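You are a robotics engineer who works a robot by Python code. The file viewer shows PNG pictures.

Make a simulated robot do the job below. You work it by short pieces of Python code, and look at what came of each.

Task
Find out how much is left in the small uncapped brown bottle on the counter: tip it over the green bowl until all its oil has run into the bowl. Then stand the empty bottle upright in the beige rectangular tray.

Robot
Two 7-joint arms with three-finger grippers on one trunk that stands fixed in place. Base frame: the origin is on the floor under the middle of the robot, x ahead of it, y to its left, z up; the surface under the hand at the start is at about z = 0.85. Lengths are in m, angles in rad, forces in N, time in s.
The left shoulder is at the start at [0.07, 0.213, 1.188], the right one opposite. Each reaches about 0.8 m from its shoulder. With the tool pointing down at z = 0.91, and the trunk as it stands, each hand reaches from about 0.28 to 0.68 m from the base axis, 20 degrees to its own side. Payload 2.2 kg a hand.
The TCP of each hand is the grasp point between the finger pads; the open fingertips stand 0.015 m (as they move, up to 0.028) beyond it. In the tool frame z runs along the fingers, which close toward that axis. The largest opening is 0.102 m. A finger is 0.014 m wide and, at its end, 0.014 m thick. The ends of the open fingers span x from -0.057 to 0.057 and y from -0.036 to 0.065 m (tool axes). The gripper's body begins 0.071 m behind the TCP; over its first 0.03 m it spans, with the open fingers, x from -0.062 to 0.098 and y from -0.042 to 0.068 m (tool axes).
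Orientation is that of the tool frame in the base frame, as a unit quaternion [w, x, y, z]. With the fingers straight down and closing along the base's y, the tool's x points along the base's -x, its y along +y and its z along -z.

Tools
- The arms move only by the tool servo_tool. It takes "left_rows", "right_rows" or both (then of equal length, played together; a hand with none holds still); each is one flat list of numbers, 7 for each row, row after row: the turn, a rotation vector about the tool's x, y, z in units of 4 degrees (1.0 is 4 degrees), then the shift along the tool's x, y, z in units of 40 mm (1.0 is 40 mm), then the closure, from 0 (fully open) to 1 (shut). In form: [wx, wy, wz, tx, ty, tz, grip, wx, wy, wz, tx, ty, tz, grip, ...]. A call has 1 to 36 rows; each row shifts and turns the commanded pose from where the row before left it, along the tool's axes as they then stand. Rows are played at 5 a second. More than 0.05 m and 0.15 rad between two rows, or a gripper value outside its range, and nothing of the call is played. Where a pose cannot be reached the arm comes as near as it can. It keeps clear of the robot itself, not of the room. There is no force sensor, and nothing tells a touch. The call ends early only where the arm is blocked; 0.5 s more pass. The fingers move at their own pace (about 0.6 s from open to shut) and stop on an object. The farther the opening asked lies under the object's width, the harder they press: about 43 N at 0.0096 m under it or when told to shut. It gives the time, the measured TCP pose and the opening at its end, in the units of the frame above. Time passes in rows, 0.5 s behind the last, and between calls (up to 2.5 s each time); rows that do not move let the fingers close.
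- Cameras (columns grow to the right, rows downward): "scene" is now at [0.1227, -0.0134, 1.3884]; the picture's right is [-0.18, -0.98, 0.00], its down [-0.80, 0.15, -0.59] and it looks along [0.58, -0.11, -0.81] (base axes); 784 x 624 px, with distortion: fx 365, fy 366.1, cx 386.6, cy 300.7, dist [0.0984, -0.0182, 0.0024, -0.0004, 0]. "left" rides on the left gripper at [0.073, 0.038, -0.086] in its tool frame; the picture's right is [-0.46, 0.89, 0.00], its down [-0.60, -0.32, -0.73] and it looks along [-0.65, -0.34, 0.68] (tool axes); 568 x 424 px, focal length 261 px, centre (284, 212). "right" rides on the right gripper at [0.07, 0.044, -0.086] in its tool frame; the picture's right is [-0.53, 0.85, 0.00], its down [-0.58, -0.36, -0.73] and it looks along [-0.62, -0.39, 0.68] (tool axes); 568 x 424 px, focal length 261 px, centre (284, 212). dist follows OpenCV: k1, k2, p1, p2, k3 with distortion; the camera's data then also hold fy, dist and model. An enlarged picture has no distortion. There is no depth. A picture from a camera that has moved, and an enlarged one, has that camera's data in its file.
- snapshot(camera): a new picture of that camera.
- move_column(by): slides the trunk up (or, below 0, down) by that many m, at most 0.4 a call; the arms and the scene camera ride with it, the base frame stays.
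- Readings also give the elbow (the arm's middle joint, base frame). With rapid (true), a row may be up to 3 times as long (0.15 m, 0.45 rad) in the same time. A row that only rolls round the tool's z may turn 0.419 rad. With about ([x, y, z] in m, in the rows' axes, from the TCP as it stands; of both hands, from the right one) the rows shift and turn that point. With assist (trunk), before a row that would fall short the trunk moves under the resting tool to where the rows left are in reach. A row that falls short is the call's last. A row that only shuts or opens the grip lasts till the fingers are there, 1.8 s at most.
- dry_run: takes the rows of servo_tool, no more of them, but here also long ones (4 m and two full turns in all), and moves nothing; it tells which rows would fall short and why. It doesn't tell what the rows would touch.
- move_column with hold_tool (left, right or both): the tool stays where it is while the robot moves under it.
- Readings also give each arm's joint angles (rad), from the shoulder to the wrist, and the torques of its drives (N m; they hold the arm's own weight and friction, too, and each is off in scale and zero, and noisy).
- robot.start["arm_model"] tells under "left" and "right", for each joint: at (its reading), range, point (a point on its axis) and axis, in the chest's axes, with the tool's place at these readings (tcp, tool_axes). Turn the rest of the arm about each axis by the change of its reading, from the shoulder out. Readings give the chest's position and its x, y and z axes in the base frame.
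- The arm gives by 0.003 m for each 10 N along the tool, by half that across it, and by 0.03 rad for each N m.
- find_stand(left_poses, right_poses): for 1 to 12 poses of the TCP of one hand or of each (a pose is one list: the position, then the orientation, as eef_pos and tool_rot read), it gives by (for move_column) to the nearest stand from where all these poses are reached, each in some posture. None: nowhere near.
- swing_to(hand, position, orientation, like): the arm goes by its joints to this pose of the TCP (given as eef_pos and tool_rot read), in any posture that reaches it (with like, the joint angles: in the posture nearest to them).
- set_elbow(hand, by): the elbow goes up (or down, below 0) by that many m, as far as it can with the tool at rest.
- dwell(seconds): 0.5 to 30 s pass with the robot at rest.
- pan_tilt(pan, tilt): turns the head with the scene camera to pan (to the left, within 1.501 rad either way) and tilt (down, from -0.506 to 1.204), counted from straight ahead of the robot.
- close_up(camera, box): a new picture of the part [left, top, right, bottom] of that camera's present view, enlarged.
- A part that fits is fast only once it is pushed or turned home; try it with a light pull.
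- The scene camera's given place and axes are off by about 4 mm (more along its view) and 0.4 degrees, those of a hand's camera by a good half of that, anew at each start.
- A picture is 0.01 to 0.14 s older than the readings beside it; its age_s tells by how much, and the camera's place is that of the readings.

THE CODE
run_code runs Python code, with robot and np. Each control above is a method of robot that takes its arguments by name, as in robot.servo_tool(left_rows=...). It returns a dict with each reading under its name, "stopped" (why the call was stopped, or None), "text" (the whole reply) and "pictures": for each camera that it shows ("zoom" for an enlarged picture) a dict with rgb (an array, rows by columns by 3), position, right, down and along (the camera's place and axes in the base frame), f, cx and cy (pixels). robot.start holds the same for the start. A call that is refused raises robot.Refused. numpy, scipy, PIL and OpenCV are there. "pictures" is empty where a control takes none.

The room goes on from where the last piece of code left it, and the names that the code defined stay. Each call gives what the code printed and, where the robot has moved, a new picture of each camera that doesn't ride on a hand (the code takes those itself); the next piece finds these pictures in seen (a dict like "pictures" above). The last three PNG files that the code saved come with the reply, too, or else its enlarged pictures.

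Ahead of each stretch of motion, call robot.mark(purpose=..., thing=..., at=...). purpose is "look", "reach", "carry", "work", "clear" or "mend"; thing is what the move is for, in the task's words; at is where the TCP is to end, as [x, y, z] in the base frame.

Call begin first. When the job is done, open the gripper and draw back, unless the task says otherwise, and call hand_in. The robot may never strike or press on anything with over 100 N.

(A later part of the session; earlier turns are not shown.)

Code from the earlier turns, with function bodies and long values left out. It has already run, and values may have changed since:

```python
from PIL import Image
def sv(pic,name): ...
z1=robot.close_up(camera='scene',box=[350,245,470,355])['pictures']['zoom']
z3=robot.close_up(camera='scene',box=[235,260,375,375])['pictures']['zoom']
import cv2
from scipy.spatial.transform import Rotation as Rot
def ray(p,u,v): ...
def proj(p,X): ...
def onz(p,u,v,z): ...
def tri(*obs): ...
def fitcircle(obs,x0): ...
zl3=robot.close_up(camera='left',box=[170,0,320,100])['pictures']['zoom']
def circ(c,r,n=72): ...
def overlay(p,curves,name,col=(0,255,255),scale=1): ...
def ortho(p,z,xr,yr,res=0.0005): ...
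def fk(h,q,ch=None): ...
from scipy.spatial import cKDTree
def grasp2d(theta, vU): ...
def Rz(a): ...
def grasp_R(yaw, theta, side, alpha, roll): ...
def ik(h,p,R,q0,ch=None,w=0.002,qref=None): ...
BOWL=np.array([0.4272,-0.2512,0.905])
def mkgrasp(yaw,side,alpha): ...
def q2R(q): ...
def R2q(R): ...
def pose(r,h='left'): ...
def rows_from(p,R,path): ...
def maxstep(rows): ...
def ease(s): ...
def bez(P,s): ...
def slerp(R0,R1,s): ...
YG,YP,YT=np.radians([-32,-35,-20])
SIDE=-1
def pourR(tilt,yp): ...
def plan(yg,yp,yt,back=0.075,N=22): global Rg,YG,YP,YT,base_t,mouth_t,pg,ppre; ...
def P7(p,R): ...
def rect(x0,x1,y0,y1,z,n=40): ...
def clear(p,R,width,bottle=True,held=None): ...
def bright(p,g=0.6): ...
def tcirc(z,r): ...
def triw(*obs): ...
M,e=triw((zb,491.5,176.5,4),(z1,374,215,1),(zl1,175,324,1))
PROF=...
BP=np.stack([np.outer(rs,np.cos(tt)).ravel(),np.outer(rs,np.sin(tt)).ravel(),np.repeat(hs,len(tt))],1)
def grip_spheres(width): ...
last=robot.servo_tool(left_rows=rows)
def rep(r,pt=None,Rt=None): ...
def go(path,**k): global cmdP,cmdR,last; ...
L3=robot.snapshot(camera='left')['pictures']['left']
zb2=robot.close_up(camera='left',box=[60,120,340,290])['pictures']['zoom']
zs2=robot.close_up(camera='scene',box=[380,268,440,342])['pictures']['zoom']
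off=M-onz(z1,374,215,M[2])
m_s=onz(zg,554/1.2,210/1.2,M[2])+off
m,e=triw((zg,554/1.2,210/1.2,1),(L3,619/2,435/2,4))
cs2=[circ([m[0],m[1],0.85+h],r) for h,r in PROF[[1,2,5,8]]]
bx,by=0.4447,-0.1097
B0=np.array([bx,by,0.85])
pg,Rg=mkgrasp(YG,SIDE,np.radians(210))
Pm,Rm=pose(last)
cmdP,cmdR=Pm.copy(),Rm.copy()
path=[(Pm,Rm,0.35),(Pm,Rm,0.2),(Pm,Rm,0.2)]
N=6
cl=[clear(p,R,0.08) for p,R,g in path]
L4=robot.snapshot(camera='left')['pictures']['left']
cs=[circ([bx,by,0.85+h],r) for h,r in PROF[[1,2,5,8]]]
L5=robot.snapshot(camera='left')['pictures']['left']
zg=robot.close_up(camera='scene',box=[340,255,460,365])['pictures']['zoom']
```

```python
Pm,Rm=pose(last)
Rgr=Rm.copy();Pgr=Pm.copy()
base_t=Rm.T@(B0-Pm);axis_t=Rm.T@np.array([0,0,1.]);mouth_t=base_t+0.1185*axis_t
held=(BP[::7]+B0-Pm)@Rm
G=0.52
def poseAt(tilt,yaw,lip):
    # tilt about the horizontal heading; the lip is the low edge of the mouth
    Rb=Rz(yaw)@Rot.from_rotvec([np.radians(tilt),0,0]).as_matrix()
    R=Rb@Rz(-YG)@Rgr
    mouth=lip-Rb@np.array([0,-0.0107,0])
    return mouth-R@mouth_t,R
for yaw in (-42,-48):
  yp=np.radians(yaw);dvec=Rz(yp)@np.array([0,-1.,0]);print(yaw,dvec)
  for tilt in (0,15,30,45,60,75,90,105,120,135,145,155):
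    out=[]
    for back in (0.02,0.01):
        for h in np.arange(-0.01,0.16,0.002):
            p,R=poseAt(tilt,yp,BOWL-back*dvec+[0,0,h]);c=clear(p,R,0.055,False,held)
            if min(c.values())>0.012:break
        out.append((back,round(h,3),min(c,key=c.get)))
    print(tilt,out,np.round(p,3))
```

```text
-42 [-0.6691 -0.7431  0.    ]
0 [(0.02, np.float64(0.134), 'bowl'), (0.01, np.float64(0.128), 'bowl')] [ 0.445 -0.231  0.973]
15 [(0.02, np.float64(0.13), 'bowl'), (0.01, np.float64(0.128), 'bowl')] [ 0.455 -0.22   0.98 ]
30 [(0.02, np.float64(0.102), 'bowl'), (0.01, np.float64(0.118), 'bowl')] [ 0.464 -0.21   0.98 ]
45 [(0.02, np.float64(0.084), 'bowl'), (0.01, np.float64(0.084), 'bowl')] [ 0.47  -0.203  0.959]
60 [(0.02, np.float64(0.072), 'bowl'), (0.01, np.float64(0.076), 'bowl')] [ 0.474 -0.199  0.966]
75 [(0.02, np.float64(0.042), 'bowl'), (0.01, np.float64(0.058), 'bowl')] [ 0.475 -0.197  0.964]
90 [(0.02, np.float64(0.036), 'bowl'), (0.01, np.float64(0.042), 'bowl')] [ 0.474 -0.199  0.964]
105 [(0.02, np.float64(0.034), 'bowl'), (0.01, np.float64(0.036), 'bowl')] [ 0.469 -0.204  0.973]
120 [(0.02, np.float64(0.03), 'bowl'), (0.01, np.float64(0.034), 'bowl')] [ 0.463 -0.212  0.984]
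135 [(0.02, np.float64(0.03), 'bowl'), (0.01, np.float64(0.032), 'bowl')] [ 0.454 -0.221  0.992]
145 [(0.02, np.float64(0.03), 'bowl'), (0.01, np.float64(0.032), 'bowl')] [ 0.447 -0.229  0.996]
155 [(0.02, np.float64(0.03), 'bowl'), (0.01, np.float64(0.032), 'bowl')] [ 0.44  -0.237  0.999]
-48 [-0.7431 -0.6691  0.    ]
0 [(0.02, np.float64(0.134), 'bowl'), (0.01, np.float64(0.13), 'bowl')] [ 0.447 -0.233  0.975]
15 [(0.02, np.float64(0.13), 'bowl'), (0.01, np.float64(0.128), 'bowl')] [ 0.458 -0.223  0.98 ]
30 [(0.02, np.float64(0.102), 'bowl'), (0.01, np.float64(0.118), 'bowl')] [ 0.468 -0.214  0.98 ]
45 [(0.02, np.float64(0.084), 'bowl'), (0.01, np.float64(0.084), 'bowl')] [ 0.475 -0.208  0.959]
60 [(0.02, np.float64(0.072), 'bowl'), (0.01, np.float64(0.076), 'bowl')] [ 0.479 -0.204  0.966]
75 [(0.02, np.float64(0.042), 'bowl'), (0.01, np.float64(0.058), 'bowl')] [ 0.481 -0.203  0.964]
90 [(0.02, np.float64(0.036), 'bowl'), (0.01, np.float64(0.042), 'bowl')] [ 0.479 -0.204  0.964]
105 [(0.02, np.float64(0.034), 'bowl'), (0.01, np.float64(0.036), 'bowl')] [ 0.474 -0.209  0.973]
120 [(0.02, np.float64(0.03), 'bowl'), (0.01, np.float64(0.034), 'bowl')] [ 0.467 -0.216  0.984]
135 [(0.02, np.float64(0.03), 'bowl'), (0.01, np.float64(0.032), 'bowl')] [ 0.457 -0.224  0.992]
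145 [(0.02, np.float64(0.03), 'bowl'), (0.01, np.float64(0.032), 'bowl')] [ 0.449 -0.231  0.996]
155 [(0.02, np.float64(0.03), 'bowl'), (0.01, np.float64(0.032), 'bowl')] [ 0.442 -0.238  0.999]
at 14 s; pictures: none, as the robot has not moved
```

```python
from scipy.interpolate import PchipInterpolator as PI
YP=np.radians(-46);dvec=Rz(YP)@np.array([0,-1.,0])
Hf=PI([0,20,35,45,60,75,90,105,120,140,150],[0.145,0.132,0.114,0.099,0.077,0.056,0.042,0.037,0.034,0.033,0.033])
Bf=PI([0,35,60,90,120,140,150],[0.035,0.02,0.016,0.014,0.010,0.006,0.005])
def pourpose(t): return poseAt(t,YP,BOWL-float(Bf(t))*dvec+[0,0,float(Hf(t))])
p1,R1=pourpose(35)
N=13;carry=[]
for i in range(1,N+1):
    s=ease(i/N)
    carry.append((bez([cmdP,cmdP+[0,0,0.06],np.r_[0.5*(cmdP[:2]+p1[:2]),p1[2]+0.005],p1],s),slerp(cmdR,R1,ease(np.clip((i/N-0.3)/0.7,0,1))),G))
for p,R,g in carry: print(p,clear(p,R,0.055,False,held))
for t in range(35,146,10):
    p,R=pourpose(t);print(t,p,clear(p,R,0.055,False,held))
print(maxstep(rows_from(cmdP,cmdR,carry)))
print(robot.dry_run(left_rows=rows_from(cmdP,cmdR,carry+[(*pourpose(t),G) for t in range(45,146,10)]))['text'])
```

```text
[ 0.4493 -0.1047  0.912 ] {'tray': 0.0385, 'bowl': 0.0522, 'machine': 0.1429, 'counter': 0.0032}
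[ 0.4494 -0.1052  0.9199] {'tray': 0.0431, 'bowl': 0.0516, 'machine': 0.1453, 'counter': 0.0111}
[ 0.45   -0.1072  0.931 ] {'tray': 0.0514, 'bowl': 0.0513, 'machine': 0.1461, 'counter': 0.0222}
[ 0.4512 -0.1116  0.9432] {'tray': 0.0619, 'bowl': 0.0515, 'machine': 0.1443, 'counter': 0.0344}
[ 0.4532 -0.119   0.9548] {'tray': 0.075, 'bowl': 0.0517, 'machine': 0.1414, 'counter': 0.0457}
[ 0.456  -0.1294  0.9648] {'tray': 0.0896, 'bowl': 0.0509, 'machine': 0.1373, 'counter': 0.0542}
[ 0.4595 -0.1422  0.9723] {'tray': 0.1002, 'bowl': 0.0443, 'machine': 0.1326, 'counter': 0.0601}
[ 0.4634 -0.1563  0.9772] {'tray': 0.1091, 'bowl': 0.0383, 'machine': 0.1257, 'counter': 0.0637}
[ 0.4673 -0.1706  0.9799] {'tray': 0.1176, 'bowl': 0.0338, 'machine': 0.119, 'counter': 0.0656}
[ 0.4709 -0.1835  0.9808] {'tray': 0.1255, 'bowl': 0.0308, 'machine': 0.1135, 'counter': 0.0663}
[ 0.4738 -0.194   0.9807] {'tray': 0.1308, 'bowl': 0.0292, 'machine': 0.109, 'counter': 0.0666}
[ 0.4757 -0.2009  0.9802] {'tray': 0.1339, 'bowl': 0.0286, 'machine': 0.106, 'counter': 0.0666}
[ 0.4763 -0.2034  0.98  ] {'tray': 0.135, 'bowl': 0.0284, 'machine': 0.1049, 'counter': 0.0666}
35 [ 0.4763 -0.2034  0.98  ] {'tray': 0.135, 'bowl': 0.0284, 'machine': 0.1049, 'counter': 0.0666}
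45 [ 0.4793 -0.2006  0.974 ] {'tray': 0.128, 'bowl': 0.0273, 'machine': 0.0975, 'counter': 0.0636}
55 [ 0.4813 -0.1986  0.9692] {'tray': 0.1229, 'bowl': 0.0187, 'machine': 0.0921, 'counter': 0.0637}
65 [ 0.4825 -0.1975  0.9651] {'tray': 0.1178, 'bowl': 0.0145, 'machine': 0.0886, 'counter': 0.0646}
75 [ 0.4826 -0.1974  0.9623] {'tray': 0.1135, 'bowl': 0.0151, 'machine': 0.0879, 'counter': 0.0542}
85 [ 0.4813 -0.1986  0.9626] {'tray': 0.1129, 'bowl': 0.0149, 'machine': 0.0908, 'counter': 0.0482}
95 [ 0.4785 -0.2013  0.9674] {'tray': 0.1152, 'bowl': 0.0136, 'machine': 0.0995, 'counter': 0.0476}
105 [ 0.4742 -0.2055  0.9743] {'tray': 0.1192, 'bowl': 0.0133, 'machine': 0.1125, 'counter': 0.0501}
115 [ 0.4685 -0.211   0.9807] {'tray': 0.1251, 'bowl': 0.0124, 'machine': 0.1212, 'counter': 0.0518}
125 [ 0.4616 -0.2177  0.9871] {'tray': 0.1296, 'bowl': 0.0126, 'machine': 0.1301, 'counter': 0.0543}
135 [ 0.4535 -0.2255  0.9926] {'tray': 0.1331, 'bowl': 0.0134, 'machine': 0.1408, 'counter': 0.0567}
145 [ 0.4454 -0.2333  0.9969] {'tray': 0.1367, 'bowl': 0.0131, 'machine': 0.1518, 'counter': 0.058}
(np.float64(0.10212455883524113), np.float64(0.015491551775773372))
every row is in reach
at 14 s; pictures: scene
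```

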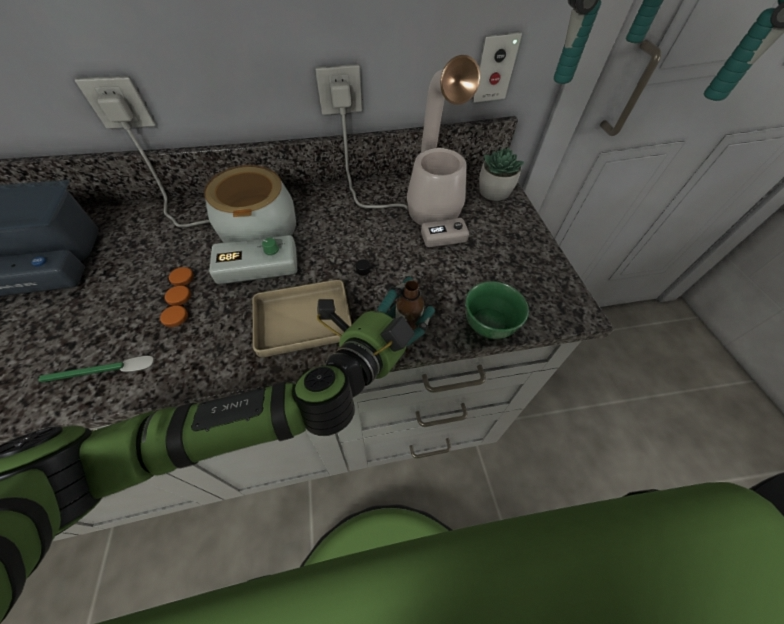

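```python
robot.mark(purpose='carry',thing='small uncapped brown bottle',at=[float(v) for v in p1])
go(carry)
def heldcurves(r):
    P,R=pose(r)
    return [((circ([bx,by,0.85+h],rr)-Pgr)@Rgr)@R.T+P for h,rr in PROF[[1,2,5,8]]]
def look(box=[420,215,560,355]):
    global Lc,zc,zr_
    Lc=robot.snapshot(camera='left')['pictures']['left']
    overlay(bright(Lc),heldcurves(last),'o1.png',scale=1.6)
    zc=robot.close_up(camera='scene',box=box)['pictures']['zoom']
    overlay(bright(zc,0.7),heldcurves(last)[-1:],'o2.png',scale=1.2)
    zr_=robot.close_up(camera='right',box=[250,0,380,95])['pictures']['zoom']
    overlay(bright(zr_,0.7),[],'o3.png',scale=1.5)
look()
```

```text
stopped None t 17.1 pos [ 0.476  -0.2014  0.9785] width 0.0531 q [1.061, 0.063, -1.653, 1.784, -0.284, -1.101, -0.361] tau [13.19, -5.28, 7.23, 5.69, -0.92, 0.57, 0.06] chest [-0.0007, -0.0011, 1.1875]
err [-0.0003  0.002  -0.0015] [-0.0289 -0.1836  0.1354]
at 17 s; pictures: scene, o1.png, o2.png, o3.png
```

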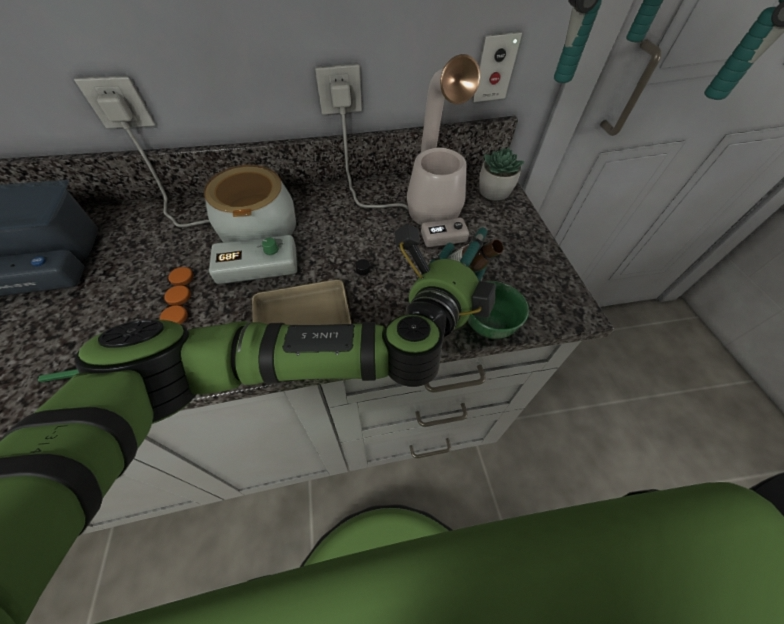

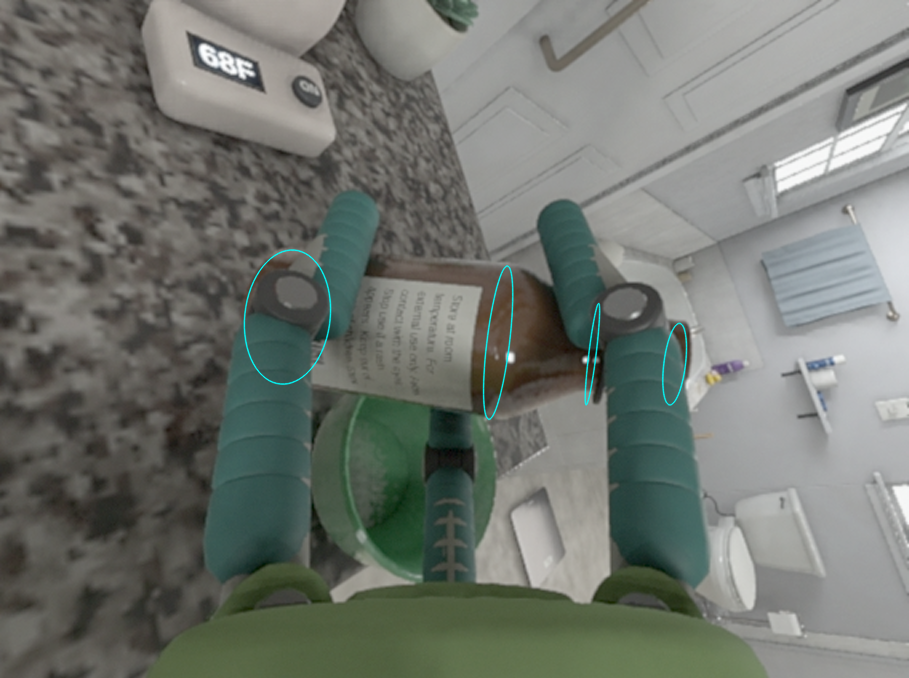

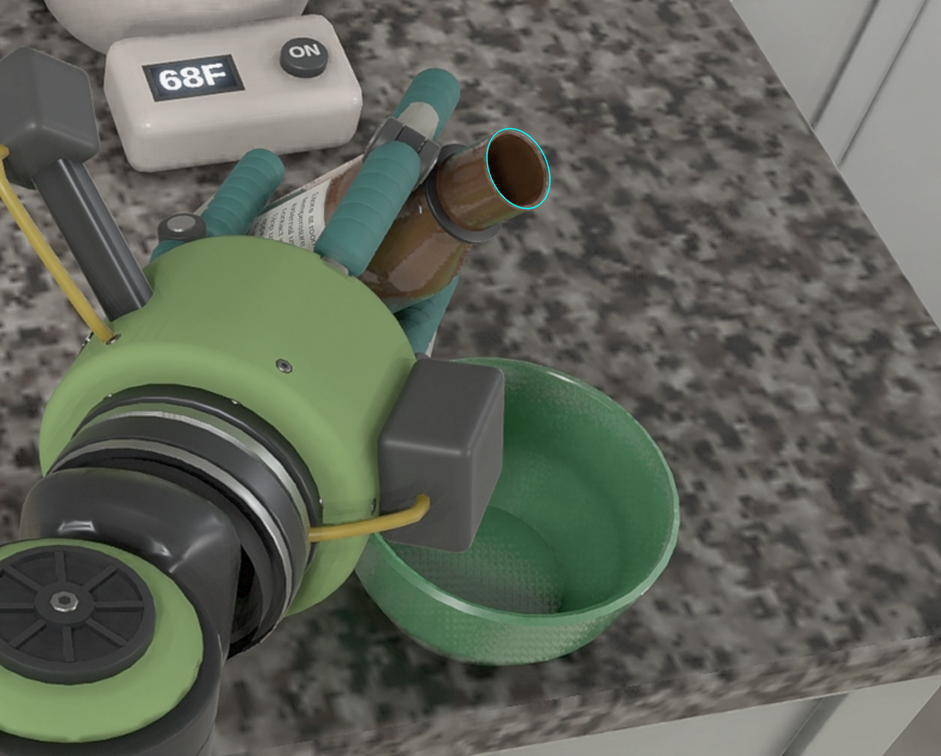

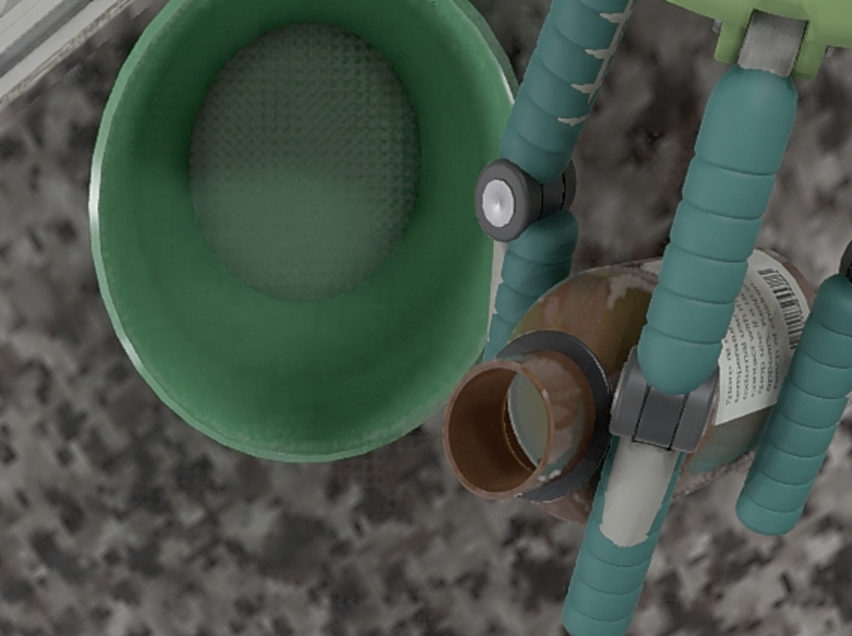

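```python
P,R=pose(last)
# box corners seen in two hand poses (grasp picture and this one), triangulated in the tool frame
def incam(p,P,R):
    q=dict(p);q['position']=R.T@(p['position']-P)
    for k in('right','down','along'):q[k]=R.T@p[k]
    return q
a=incam(zg,Pgr,Rgr);b=incam(zc,P,R)
S=grip_spheres(0.055)[-15:]
def sph(p,S,P,R):
    out=[]
    for s in S:
        c=R@s[:3]+P;t=np.linspace(0,2*np.pi,24)
        out.append(c+s[3]*(np.outer(np.cos(t),p['right'])+np.outer(np.sin(t),p['down'])))
    return out
overlay(bright(zc,0.7),sph(zc,S,P,R),'o1.png',scale=1.2)
overlay(bright(zg,0.7),sph(zg,S,Pgr,Rgr),'o2.png',scale=1.2)
zz=robot.close_up(camera='right',box=[305,40,355,85])['pictures']['zoom'];overlay(bright(zz,0.7),[],'o3.png',scale=1.5)
```

```text
at 17 s; pictures: o1.png, o2.png, o3.png
```

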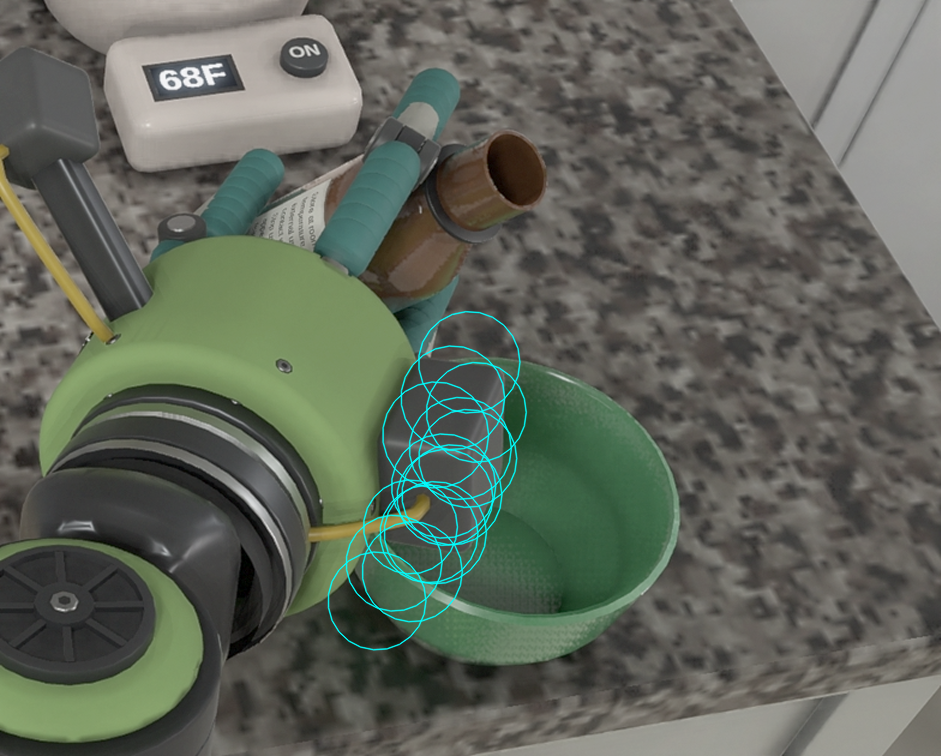

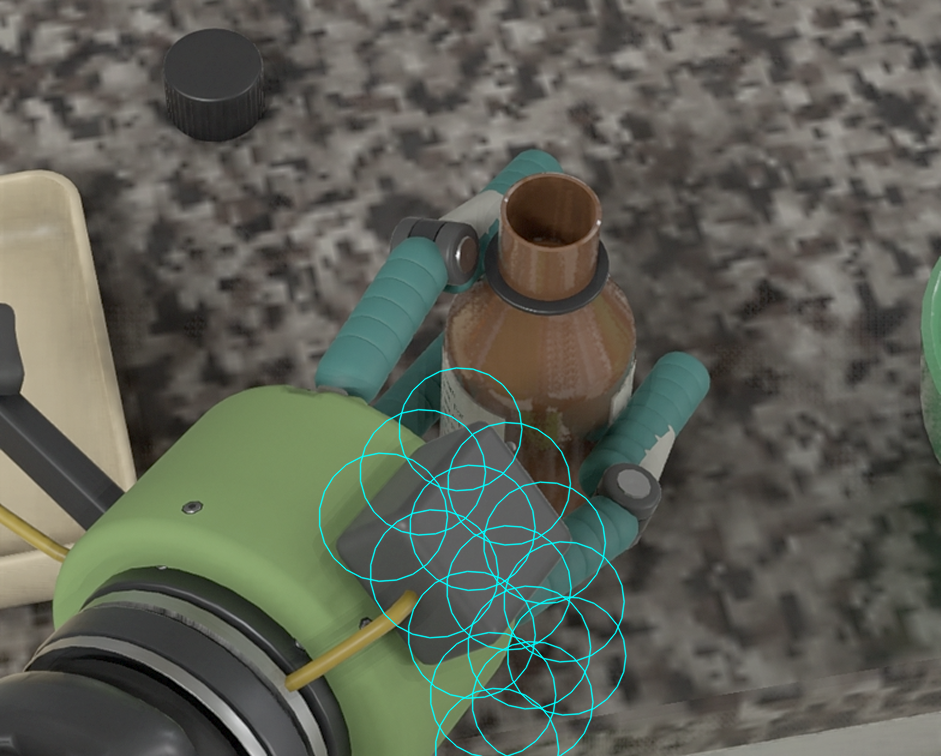

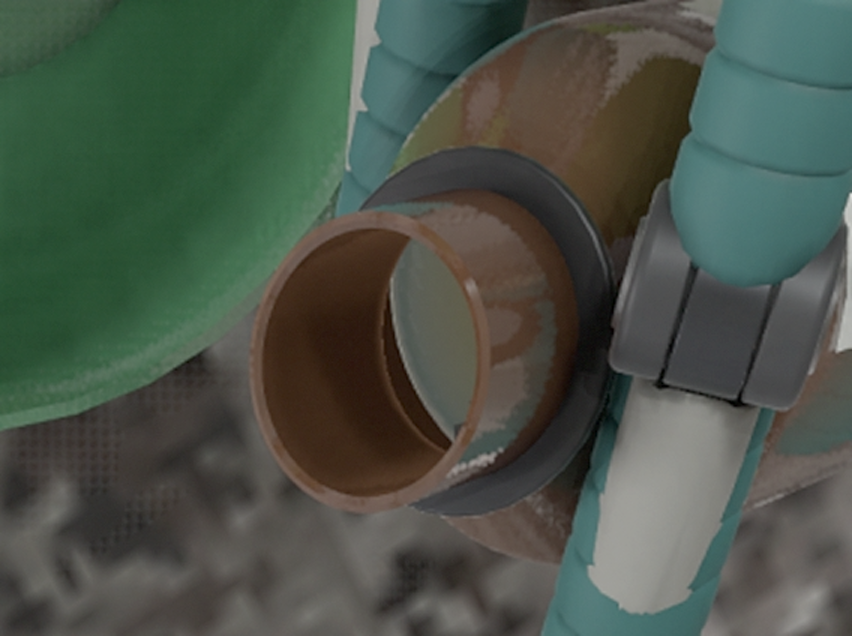

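```python
ts=[37,41,45,49,53,56,59,62,65,68,71,74,76.5,79,81.5,84,86.5,89,91.5,94,96]
path=[(*pourpose(t),G) for t in ts]
robot.mark(purpose='work',thing='pour the oil from the brown bottle into the green bowl',at=[float(v) for v in pourpose(140)[0]])
go(path)
look([440,245,550,355])
```

```text
stopped None t 21.8 pos [ 0.4789 -0.2013  0.9684] width 0.0531 q [1.229, -0.089, -2.035, 1.623, -0.518, -1.356, -0.895] tau [13.94, -4.44, 7.38, 4.05, -0.89, -0.32, 0.1] chest [-0.0007, -0.0011, 1.1879]
err [0.0007 0.0004 0.0003] [-0.3053  0.0424  0.2947]
at 24 s; pictures: scene, o1.png, o2.png, o3.png
```

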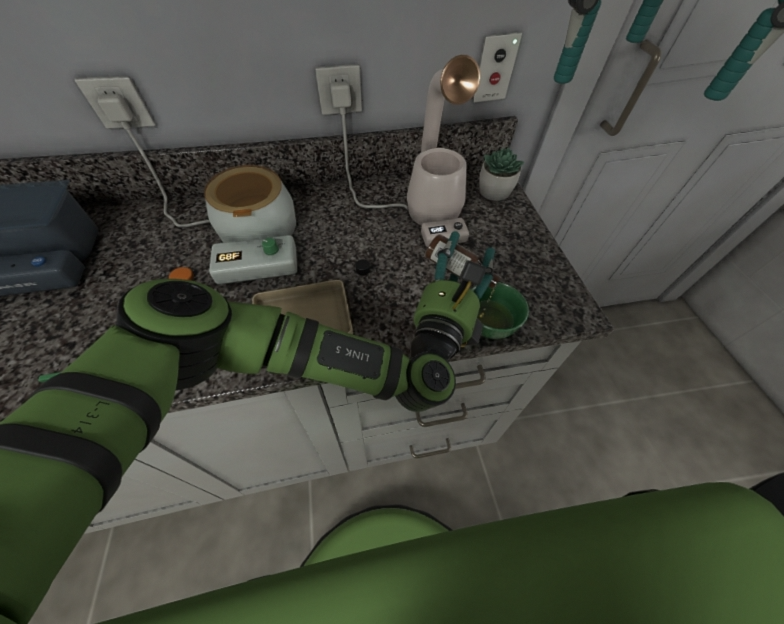

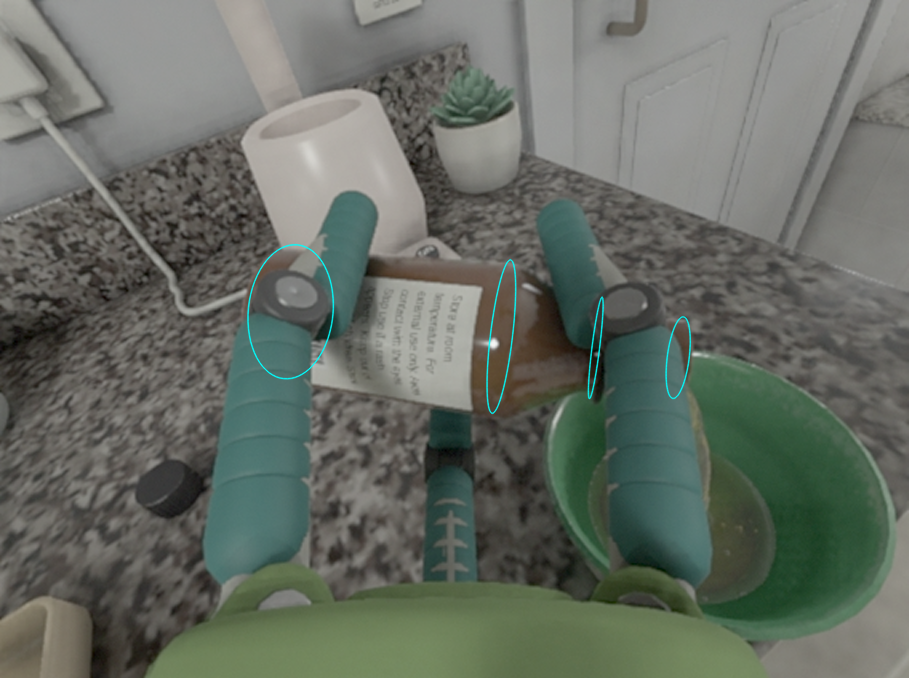

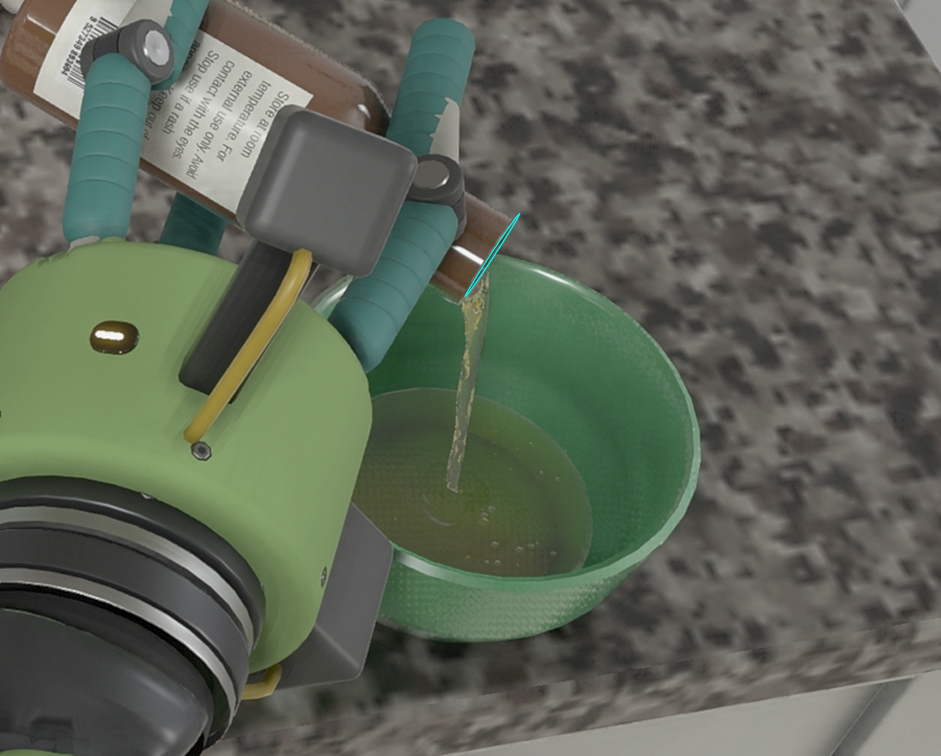

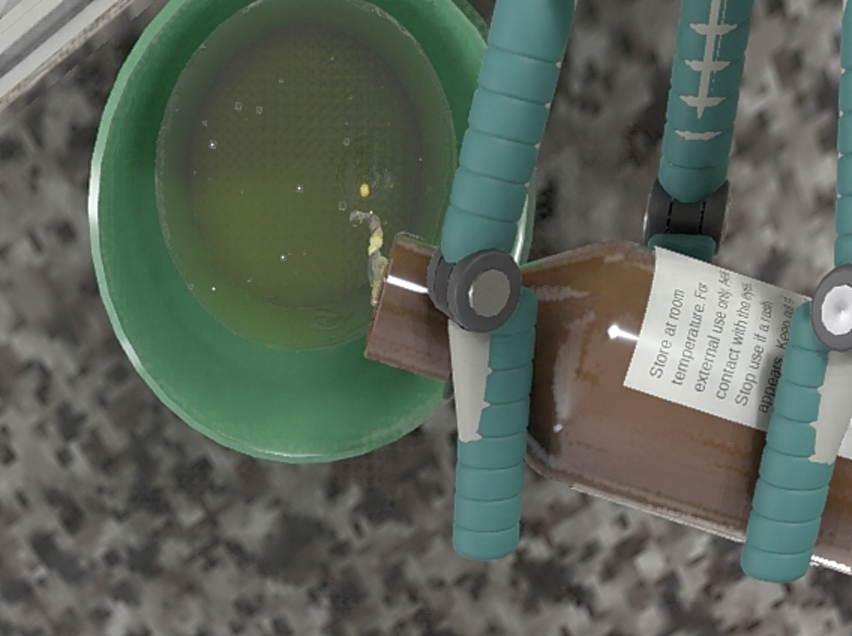

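```python
ts=[98,101,104,107,110,113,116,119,122,125,128,131,134,137,139,140]
path=[(*pourpose(t),G) for t in ts]
robot.mark(purpose='work',thing='pour the oil from the brown bottle into the green bowl',at=[float(v) for v in path[-1][0]])
go(path)
look([440,245,550,355])
```

```text
stopped None t 28.4 pos [ 0.4502 -0.2291  0.9953] width 0.0528 q [1.262, -0.182, -2.115, 1.585, -0.654, -1.417, -1.546] tau [11.71, -4.15, 6.6, 3.11, -0.8, -0.38, 0.21] chest [0.0001, 0.0, 1.1888]
err [0.0008 0.0003 0.0003] [-0.1303  0.175   0.3712]
at 31 s; pictures: scene, o1.png, o2.png, o3.png
```

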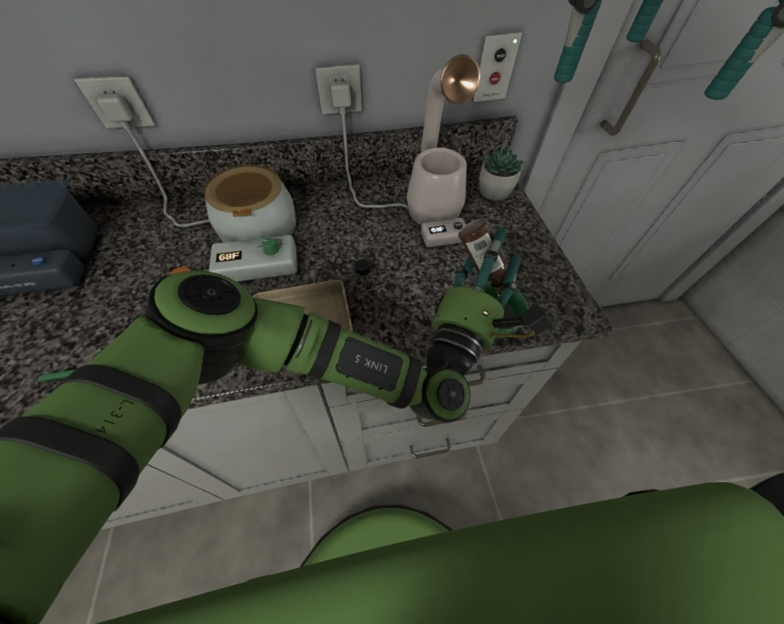

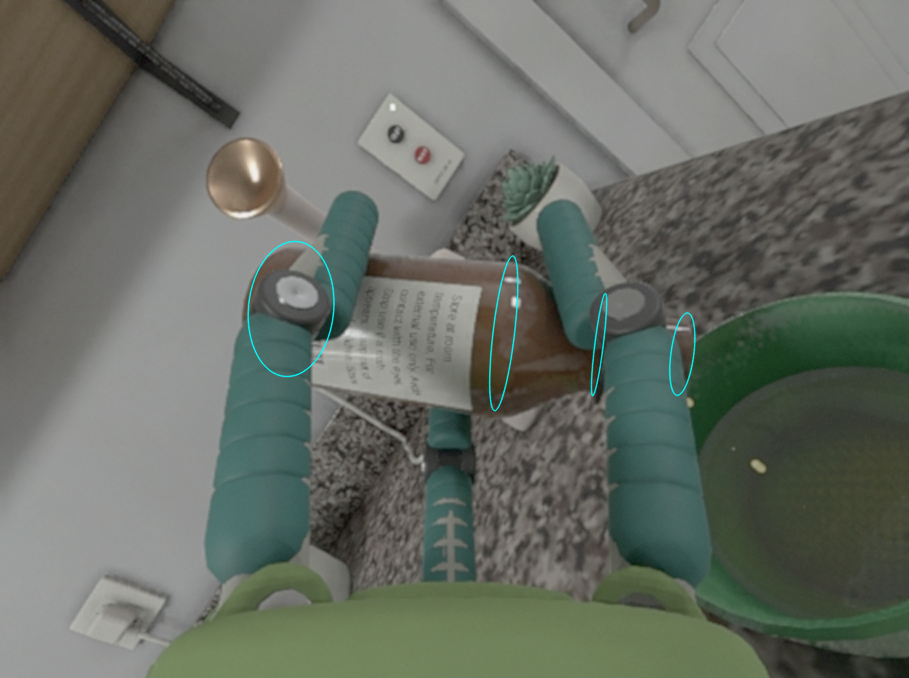

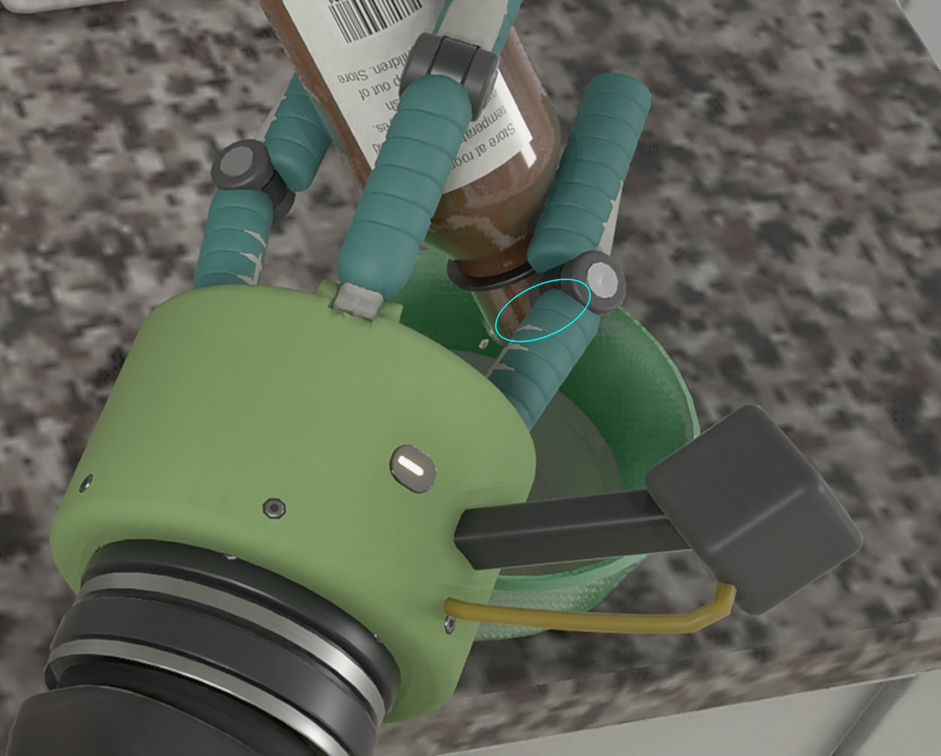

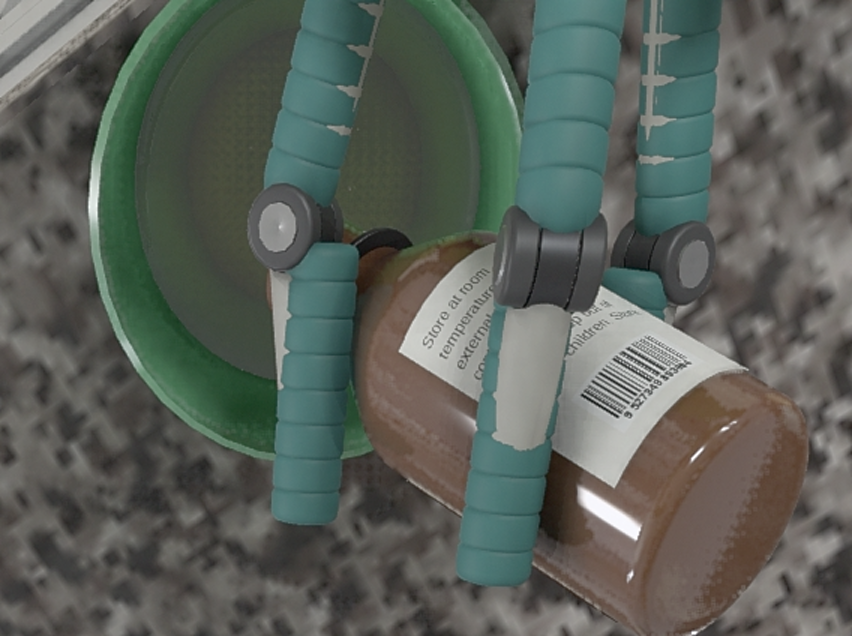

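```python
last=robot.dwell(seconds=4);rep(last,cmdP,cmdR)
za=robot.close_up(camera='left',box=[388,165,568,400])['pictures']['zoom'];overlay(bright(za),[],'o1.png',scale=1.6)
zb_=robot.close_up(camera='scene',box=[475,270,530,320])['pictures']['zoom'];overlay(bright(zb_),[],'o2.png',scale=1.2)
```

```text
stopped None t 37.8 pos [ 0.4501 -0.2295  0.9951] width 0.0528 q [1.26, -0.182, -2.114, 1.583, -0.654, -1.417, -1.546] tau [12.22, -3.71, 6.69, 2.76, -0.72, -0.38, 0.14] chest [0.0, 0.0, 1.1888]
err [ 0.0007 -0.0001  0.0001] [-0.1688  0.1136  0.3645]
at 38 s; pictures: scene, o1.png, o2.png
```

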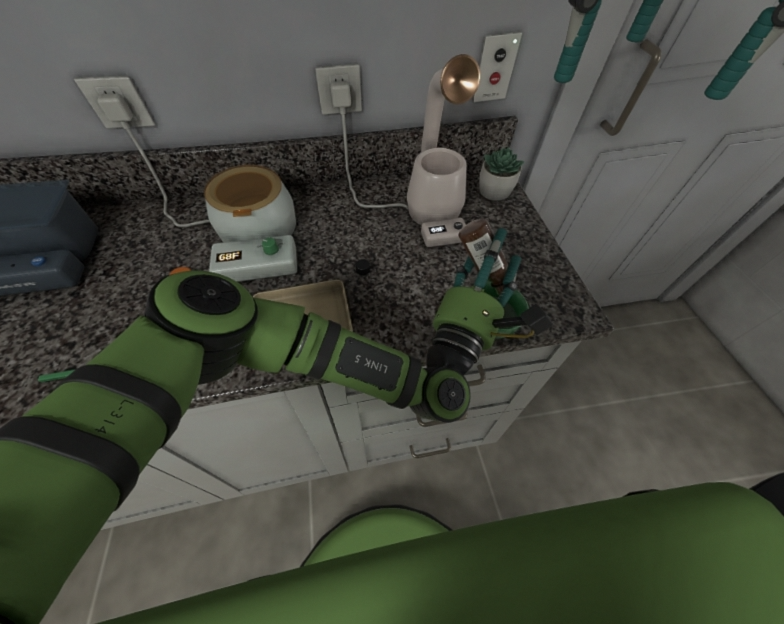

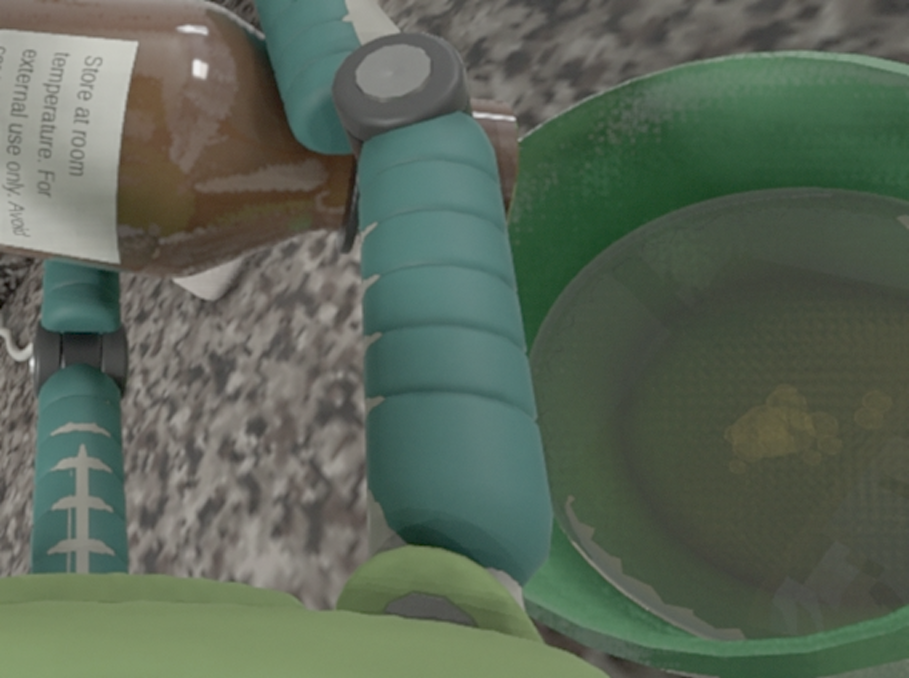

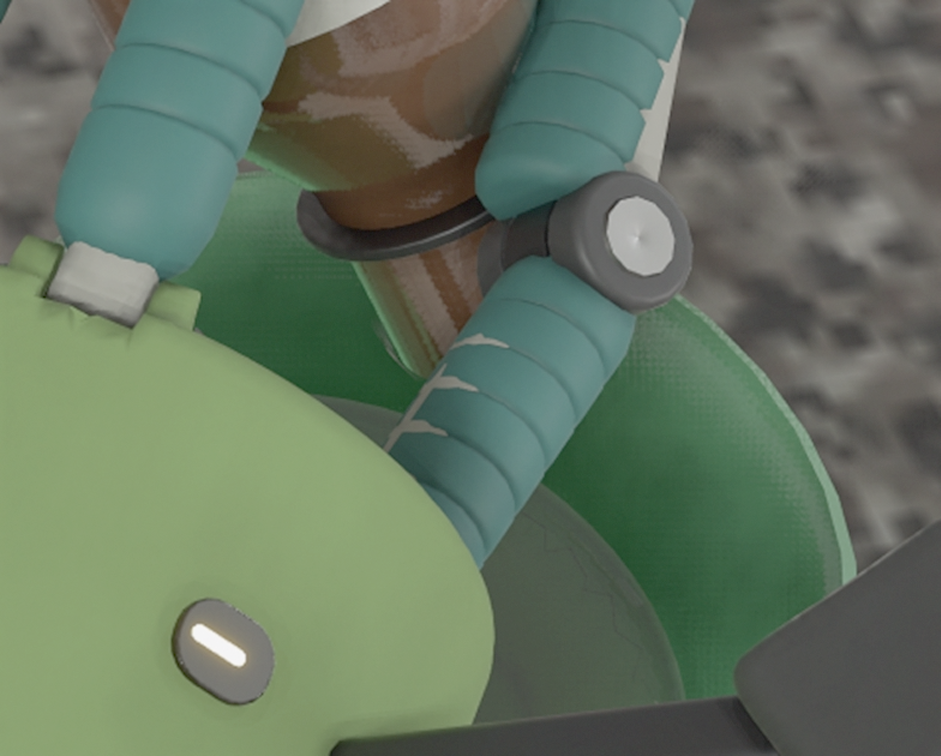

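```python
def hp(a,s1=2,s2=14): return cv2.GaussianBlur(a,(0,0),s1)-cv2.GaussianBlur(a,(0,0),s2)
def shift(pa,pb,z,xr,yr,m=0.012,s1=2,s2=14):
    a=hp(ortho(pa,z,(xr[0]-m,xr[1]+m),(yr[0]-m,yr[1]+m)),s1,s2);b=hp(ortho(pb,z,(xr[0]-m,xr[1]+m),(yr[0]-m,yr[1]+m)),s1,s2)
    k=int(round(m/0.0005));mm=cv2.matchTemplate(b,a[k:-k,k:-k],cv2.TM_CCOEFF_NORMED);i=np.unravel_index(mm.argmax(),mm.shape)
    return round(float(mm.max()),2),(np.array(i)-k)*0.0005
for z in (0.85,0.855):
    print(z,'counter behind',shift(z3,zl3,z,(0.578,0.596),(-0.02,0.04)),'counter right',shift(z3,zl3,z,(0.47,0.55),(-0.04,-0.022)),'floor',shift(z3,zl3,z,(0.475,0.53),(0.02,0.115),m=0.008))
a=ortho(z3,0.853,(0.42,0.58),(-0.03,0.17));b=ortho(zl3,0.853,(0.42,0.58),(-0.03,0.17))
im=np.hstack([np.clip(128+20*hp(x,1.5,20),0,255) for x in (a,b)]).astype(np.uint8)
Image.fromarray(cv2.resize(im,None,fx=1.5,fy=1.5)).save('o1.png')
YT=np.radians(-35);Rt=Rz(YT-YG)@Rgr
TR=np.array([0.496,0.064,0.853]);pt=TR-Rt@base_t;print(pt,clear(pt,Rt,0.055,False),clear(pt,Rt,0.076,False))
back=[(*pourpose(t),G) for t in (138,134,128,121,113.5,106,98.5,91,83.5,76,68.5,61,53.5)]
pa,Ra=back[-1][:2]
phov=pt+[0,0,0.022]
N=17;car=[]
for i in range(1,N+1):
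    u=i/N;s=0.25*(1-(1-u)**2)+0.75*ease(u)
    car.append((bez([pa,pa+[0,0.03,0.03],pt+[0,-0.03,0.09],pt+[0,0,0.07],phov],s),slerp(Ra,Rt,1-(1-min(1,u/0.85))**2),G))
for p,R,g in car: print(p,round(np.degrees(np.arccos((R@axis_t)[2]))),clear(p,R,0.055,False,held))
print(maxstep(rows_from(cmdP,cmdR,back+car)))
print(robot.dry_run(left_rows=rows_from(cmdP,cmdR,back+car+[(pt,Rt,G),(pt-0.08*Rt[:,2]+[0,0,0.04],Rt,0.25)]))['text'])
```

```text
0.85 counter behind (0.92, array([0.001, 0.002])) counter right (0.76, array([-0.0005,  0.0015])) floor (0.33, array([0.0075, 0.0025]))
0.855 counter behind (0.98, array([0.004 , 0.0035])) counter right (0.78, array([0.0025, 0.003 ])) floor (0.44, array([0.006, 0.004]))
[0.4996 0.0696 0.9117] {'tray': 0.0148, 'bowl': 0.2329, 'machine': 0.0707, 'counter': 0.0228} {'tray': 0.0148, 'bowl': 0.2248, 'machine': 0.0728, 'counter': 0.0158}
[ 0.4812 -0.1932  0.9739] 46 {'tray': 0.1237, 'bowl': 0.027, 'machine': 0.0957, 'counter': 0.0641}
[ 0.4818 -0.182   0.9787] 40 {'tray': 0.121, 'bowl': 0.0366, 'machine': 0.0985, 'counter': 0.0666}
[ 0.4829 -0.164   0.9835] 34 {'tray': 0.1146, 'bowl': 0.0501, 'machine': 0.1025, 'counter': 0.0699}
[ 0.4847 -0.1391  0.9877] 28 {'tray': 0.1063, 'bowl': 0.0662, 'machine': 0.1093, 'counter': 0.0734}
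[ 0.487  -0.1087  0.9907] 23 {'tray': 0.0914, 'bowl': 0.0881, 'machine': 0.1214, 'counter': 0.0763}
[ 0.4895 -0.0752  0.9921] 18 {'tray': 0.0722, 'bowl': 0.1146, 'machine': 0.1384, 'counter': 0.078}
[ 0.4921 -0.0413  0.9916] 14 {'tray': 0.0596, 'bowl': 0.1427, 'machine': 0.1299, 'counter': 0.0782}
[ 0.4944 -0.0101  0.9891] 11 {'tray': 0.0529, 'bowl': 0.1695, 'machine': 0.1116, 'counter': 0.0765}
[0.4964 0.0165 0.9847] 8 {'tray': 0.0505, 'bowl': 0.1923, 'machine': 0.0985, 'counter': 0.073}
[0.4978 0.0372 0.9785] 5 {'tray': 0.0526, 'bowl': 0.2098, 'machine': 0.0905, 'counter': 0.0677}
[0.4988 0.0518 0.971 ] 3 {'tray': 0.0551, 'bowl': 0.2218, 'machine': 0.085, 'counter': 0.061}
[0.4993 0.061  0.9627] 2 {'tray': 0.0498, 'bowl': 0.2289, 'machine': 0.0805, 'counter': 0.0533}
[0.4995 0.0661 0.9542] 1 {'tray': 0.0451, 'bowl': 0.2323, 'machine': 0.0767, 'counter': 0.0452}
[0.4996 0.0685 0.9463] 0 {'tray': 0.0417, 'bowl': 0.2335, 'machine': 0.074, 'counter': 0.0375}
[0.4996 0.0694 0.9397] 0 {'tray': 0.0396, 'bowl': 0.2337, 'machine': 0.0722, 'counter': 0.031}
[0.4996 0.0696 0.9353] 0 {'tray': 0.0375, 'bowl': 0.2335, 'machine': 0.0713, 'counter': 0.0266}
[0.4996 0.0696 0.9337] 0 {'tray': 0.0364, 'bowl': 0.2334, 'machine': 0.071, 'counter': 0.025}
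(np.float64(0.13089969389957495), np.float64(0.033928533985533374))
every row is in reach
at 38 s; pictures: scene, o1.png
```

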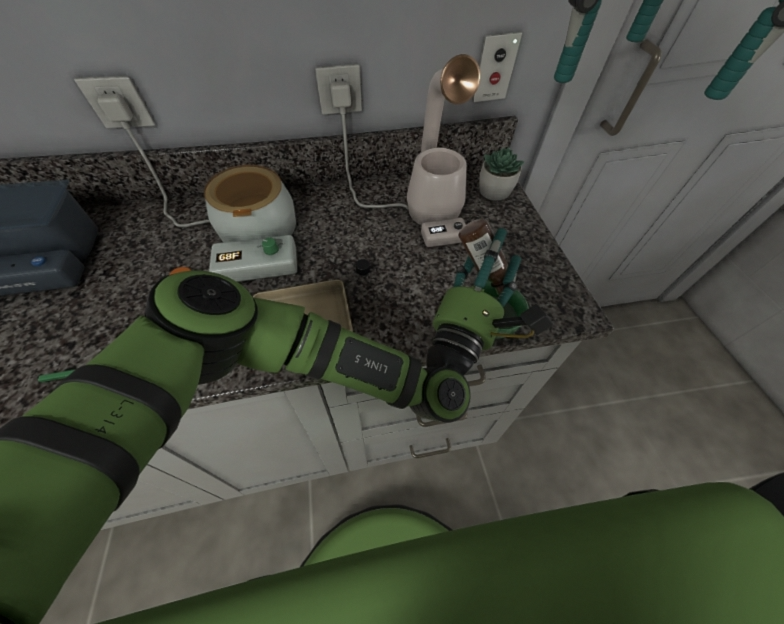

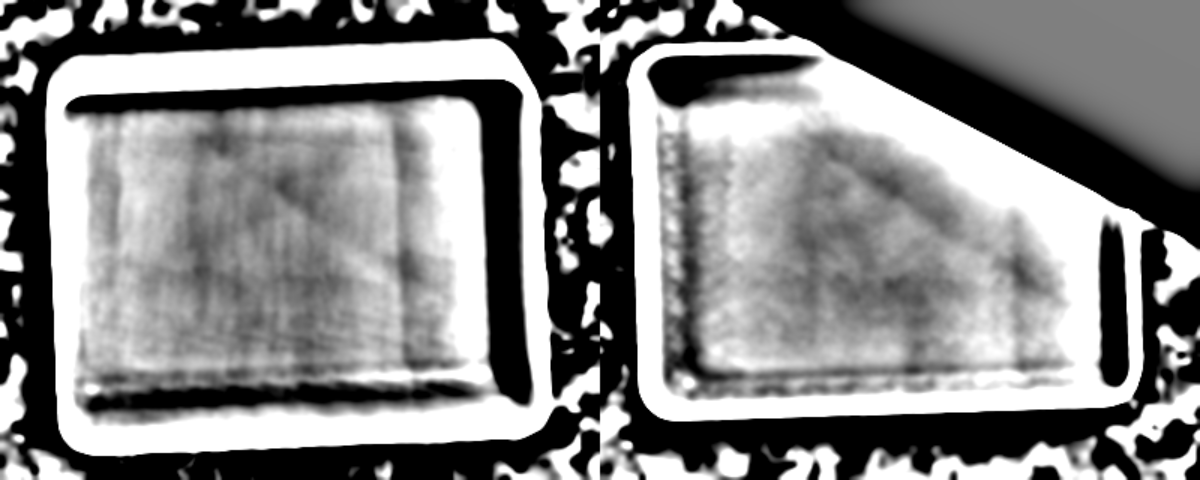

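```python
robot.mark(purpose='carry',thing='empty brown bottle to the beige rectangular tray',at=[float(v) for v in pt])
go(back+car)
Lc=robot.snapshot(camera='left')['pictures']['left']
overlay(bright(Lc),heldcurves(last)+[circ(TR,0.022)],'o1.png',scale=2)
zc=robot.close_up(camera='scene',box=[235,225,385,375])['pictures']['zoom']
overlay(bright(zc,0.7),heldcurves(last),'o2.png',scale=1.2)
zw=robot.close_up(camera='scene',box=[430,255,570,365])['pictures']['zoom']
overlay(bright(zw,0.7),[],'o3.png',scale=1.2)
```

```text
stopped None t 44.3 pos [0.4994 0.0707 0.936 ] width 0.0528 q [0.583, 0.888, -1.169, 2.145, -0.279, -0.576, 0.023] tau [9.75, 3.22, 6.28, 6.79, -0.25, 0.83, 0.12] chest [0.0, 0.0, 1.1885]
err [-0.0002  0.0011  0.0023] [-0.1377 -0.0317  0.3074]
at 44 s; pictures: scene, o1.png, o2.png, o3.png
```

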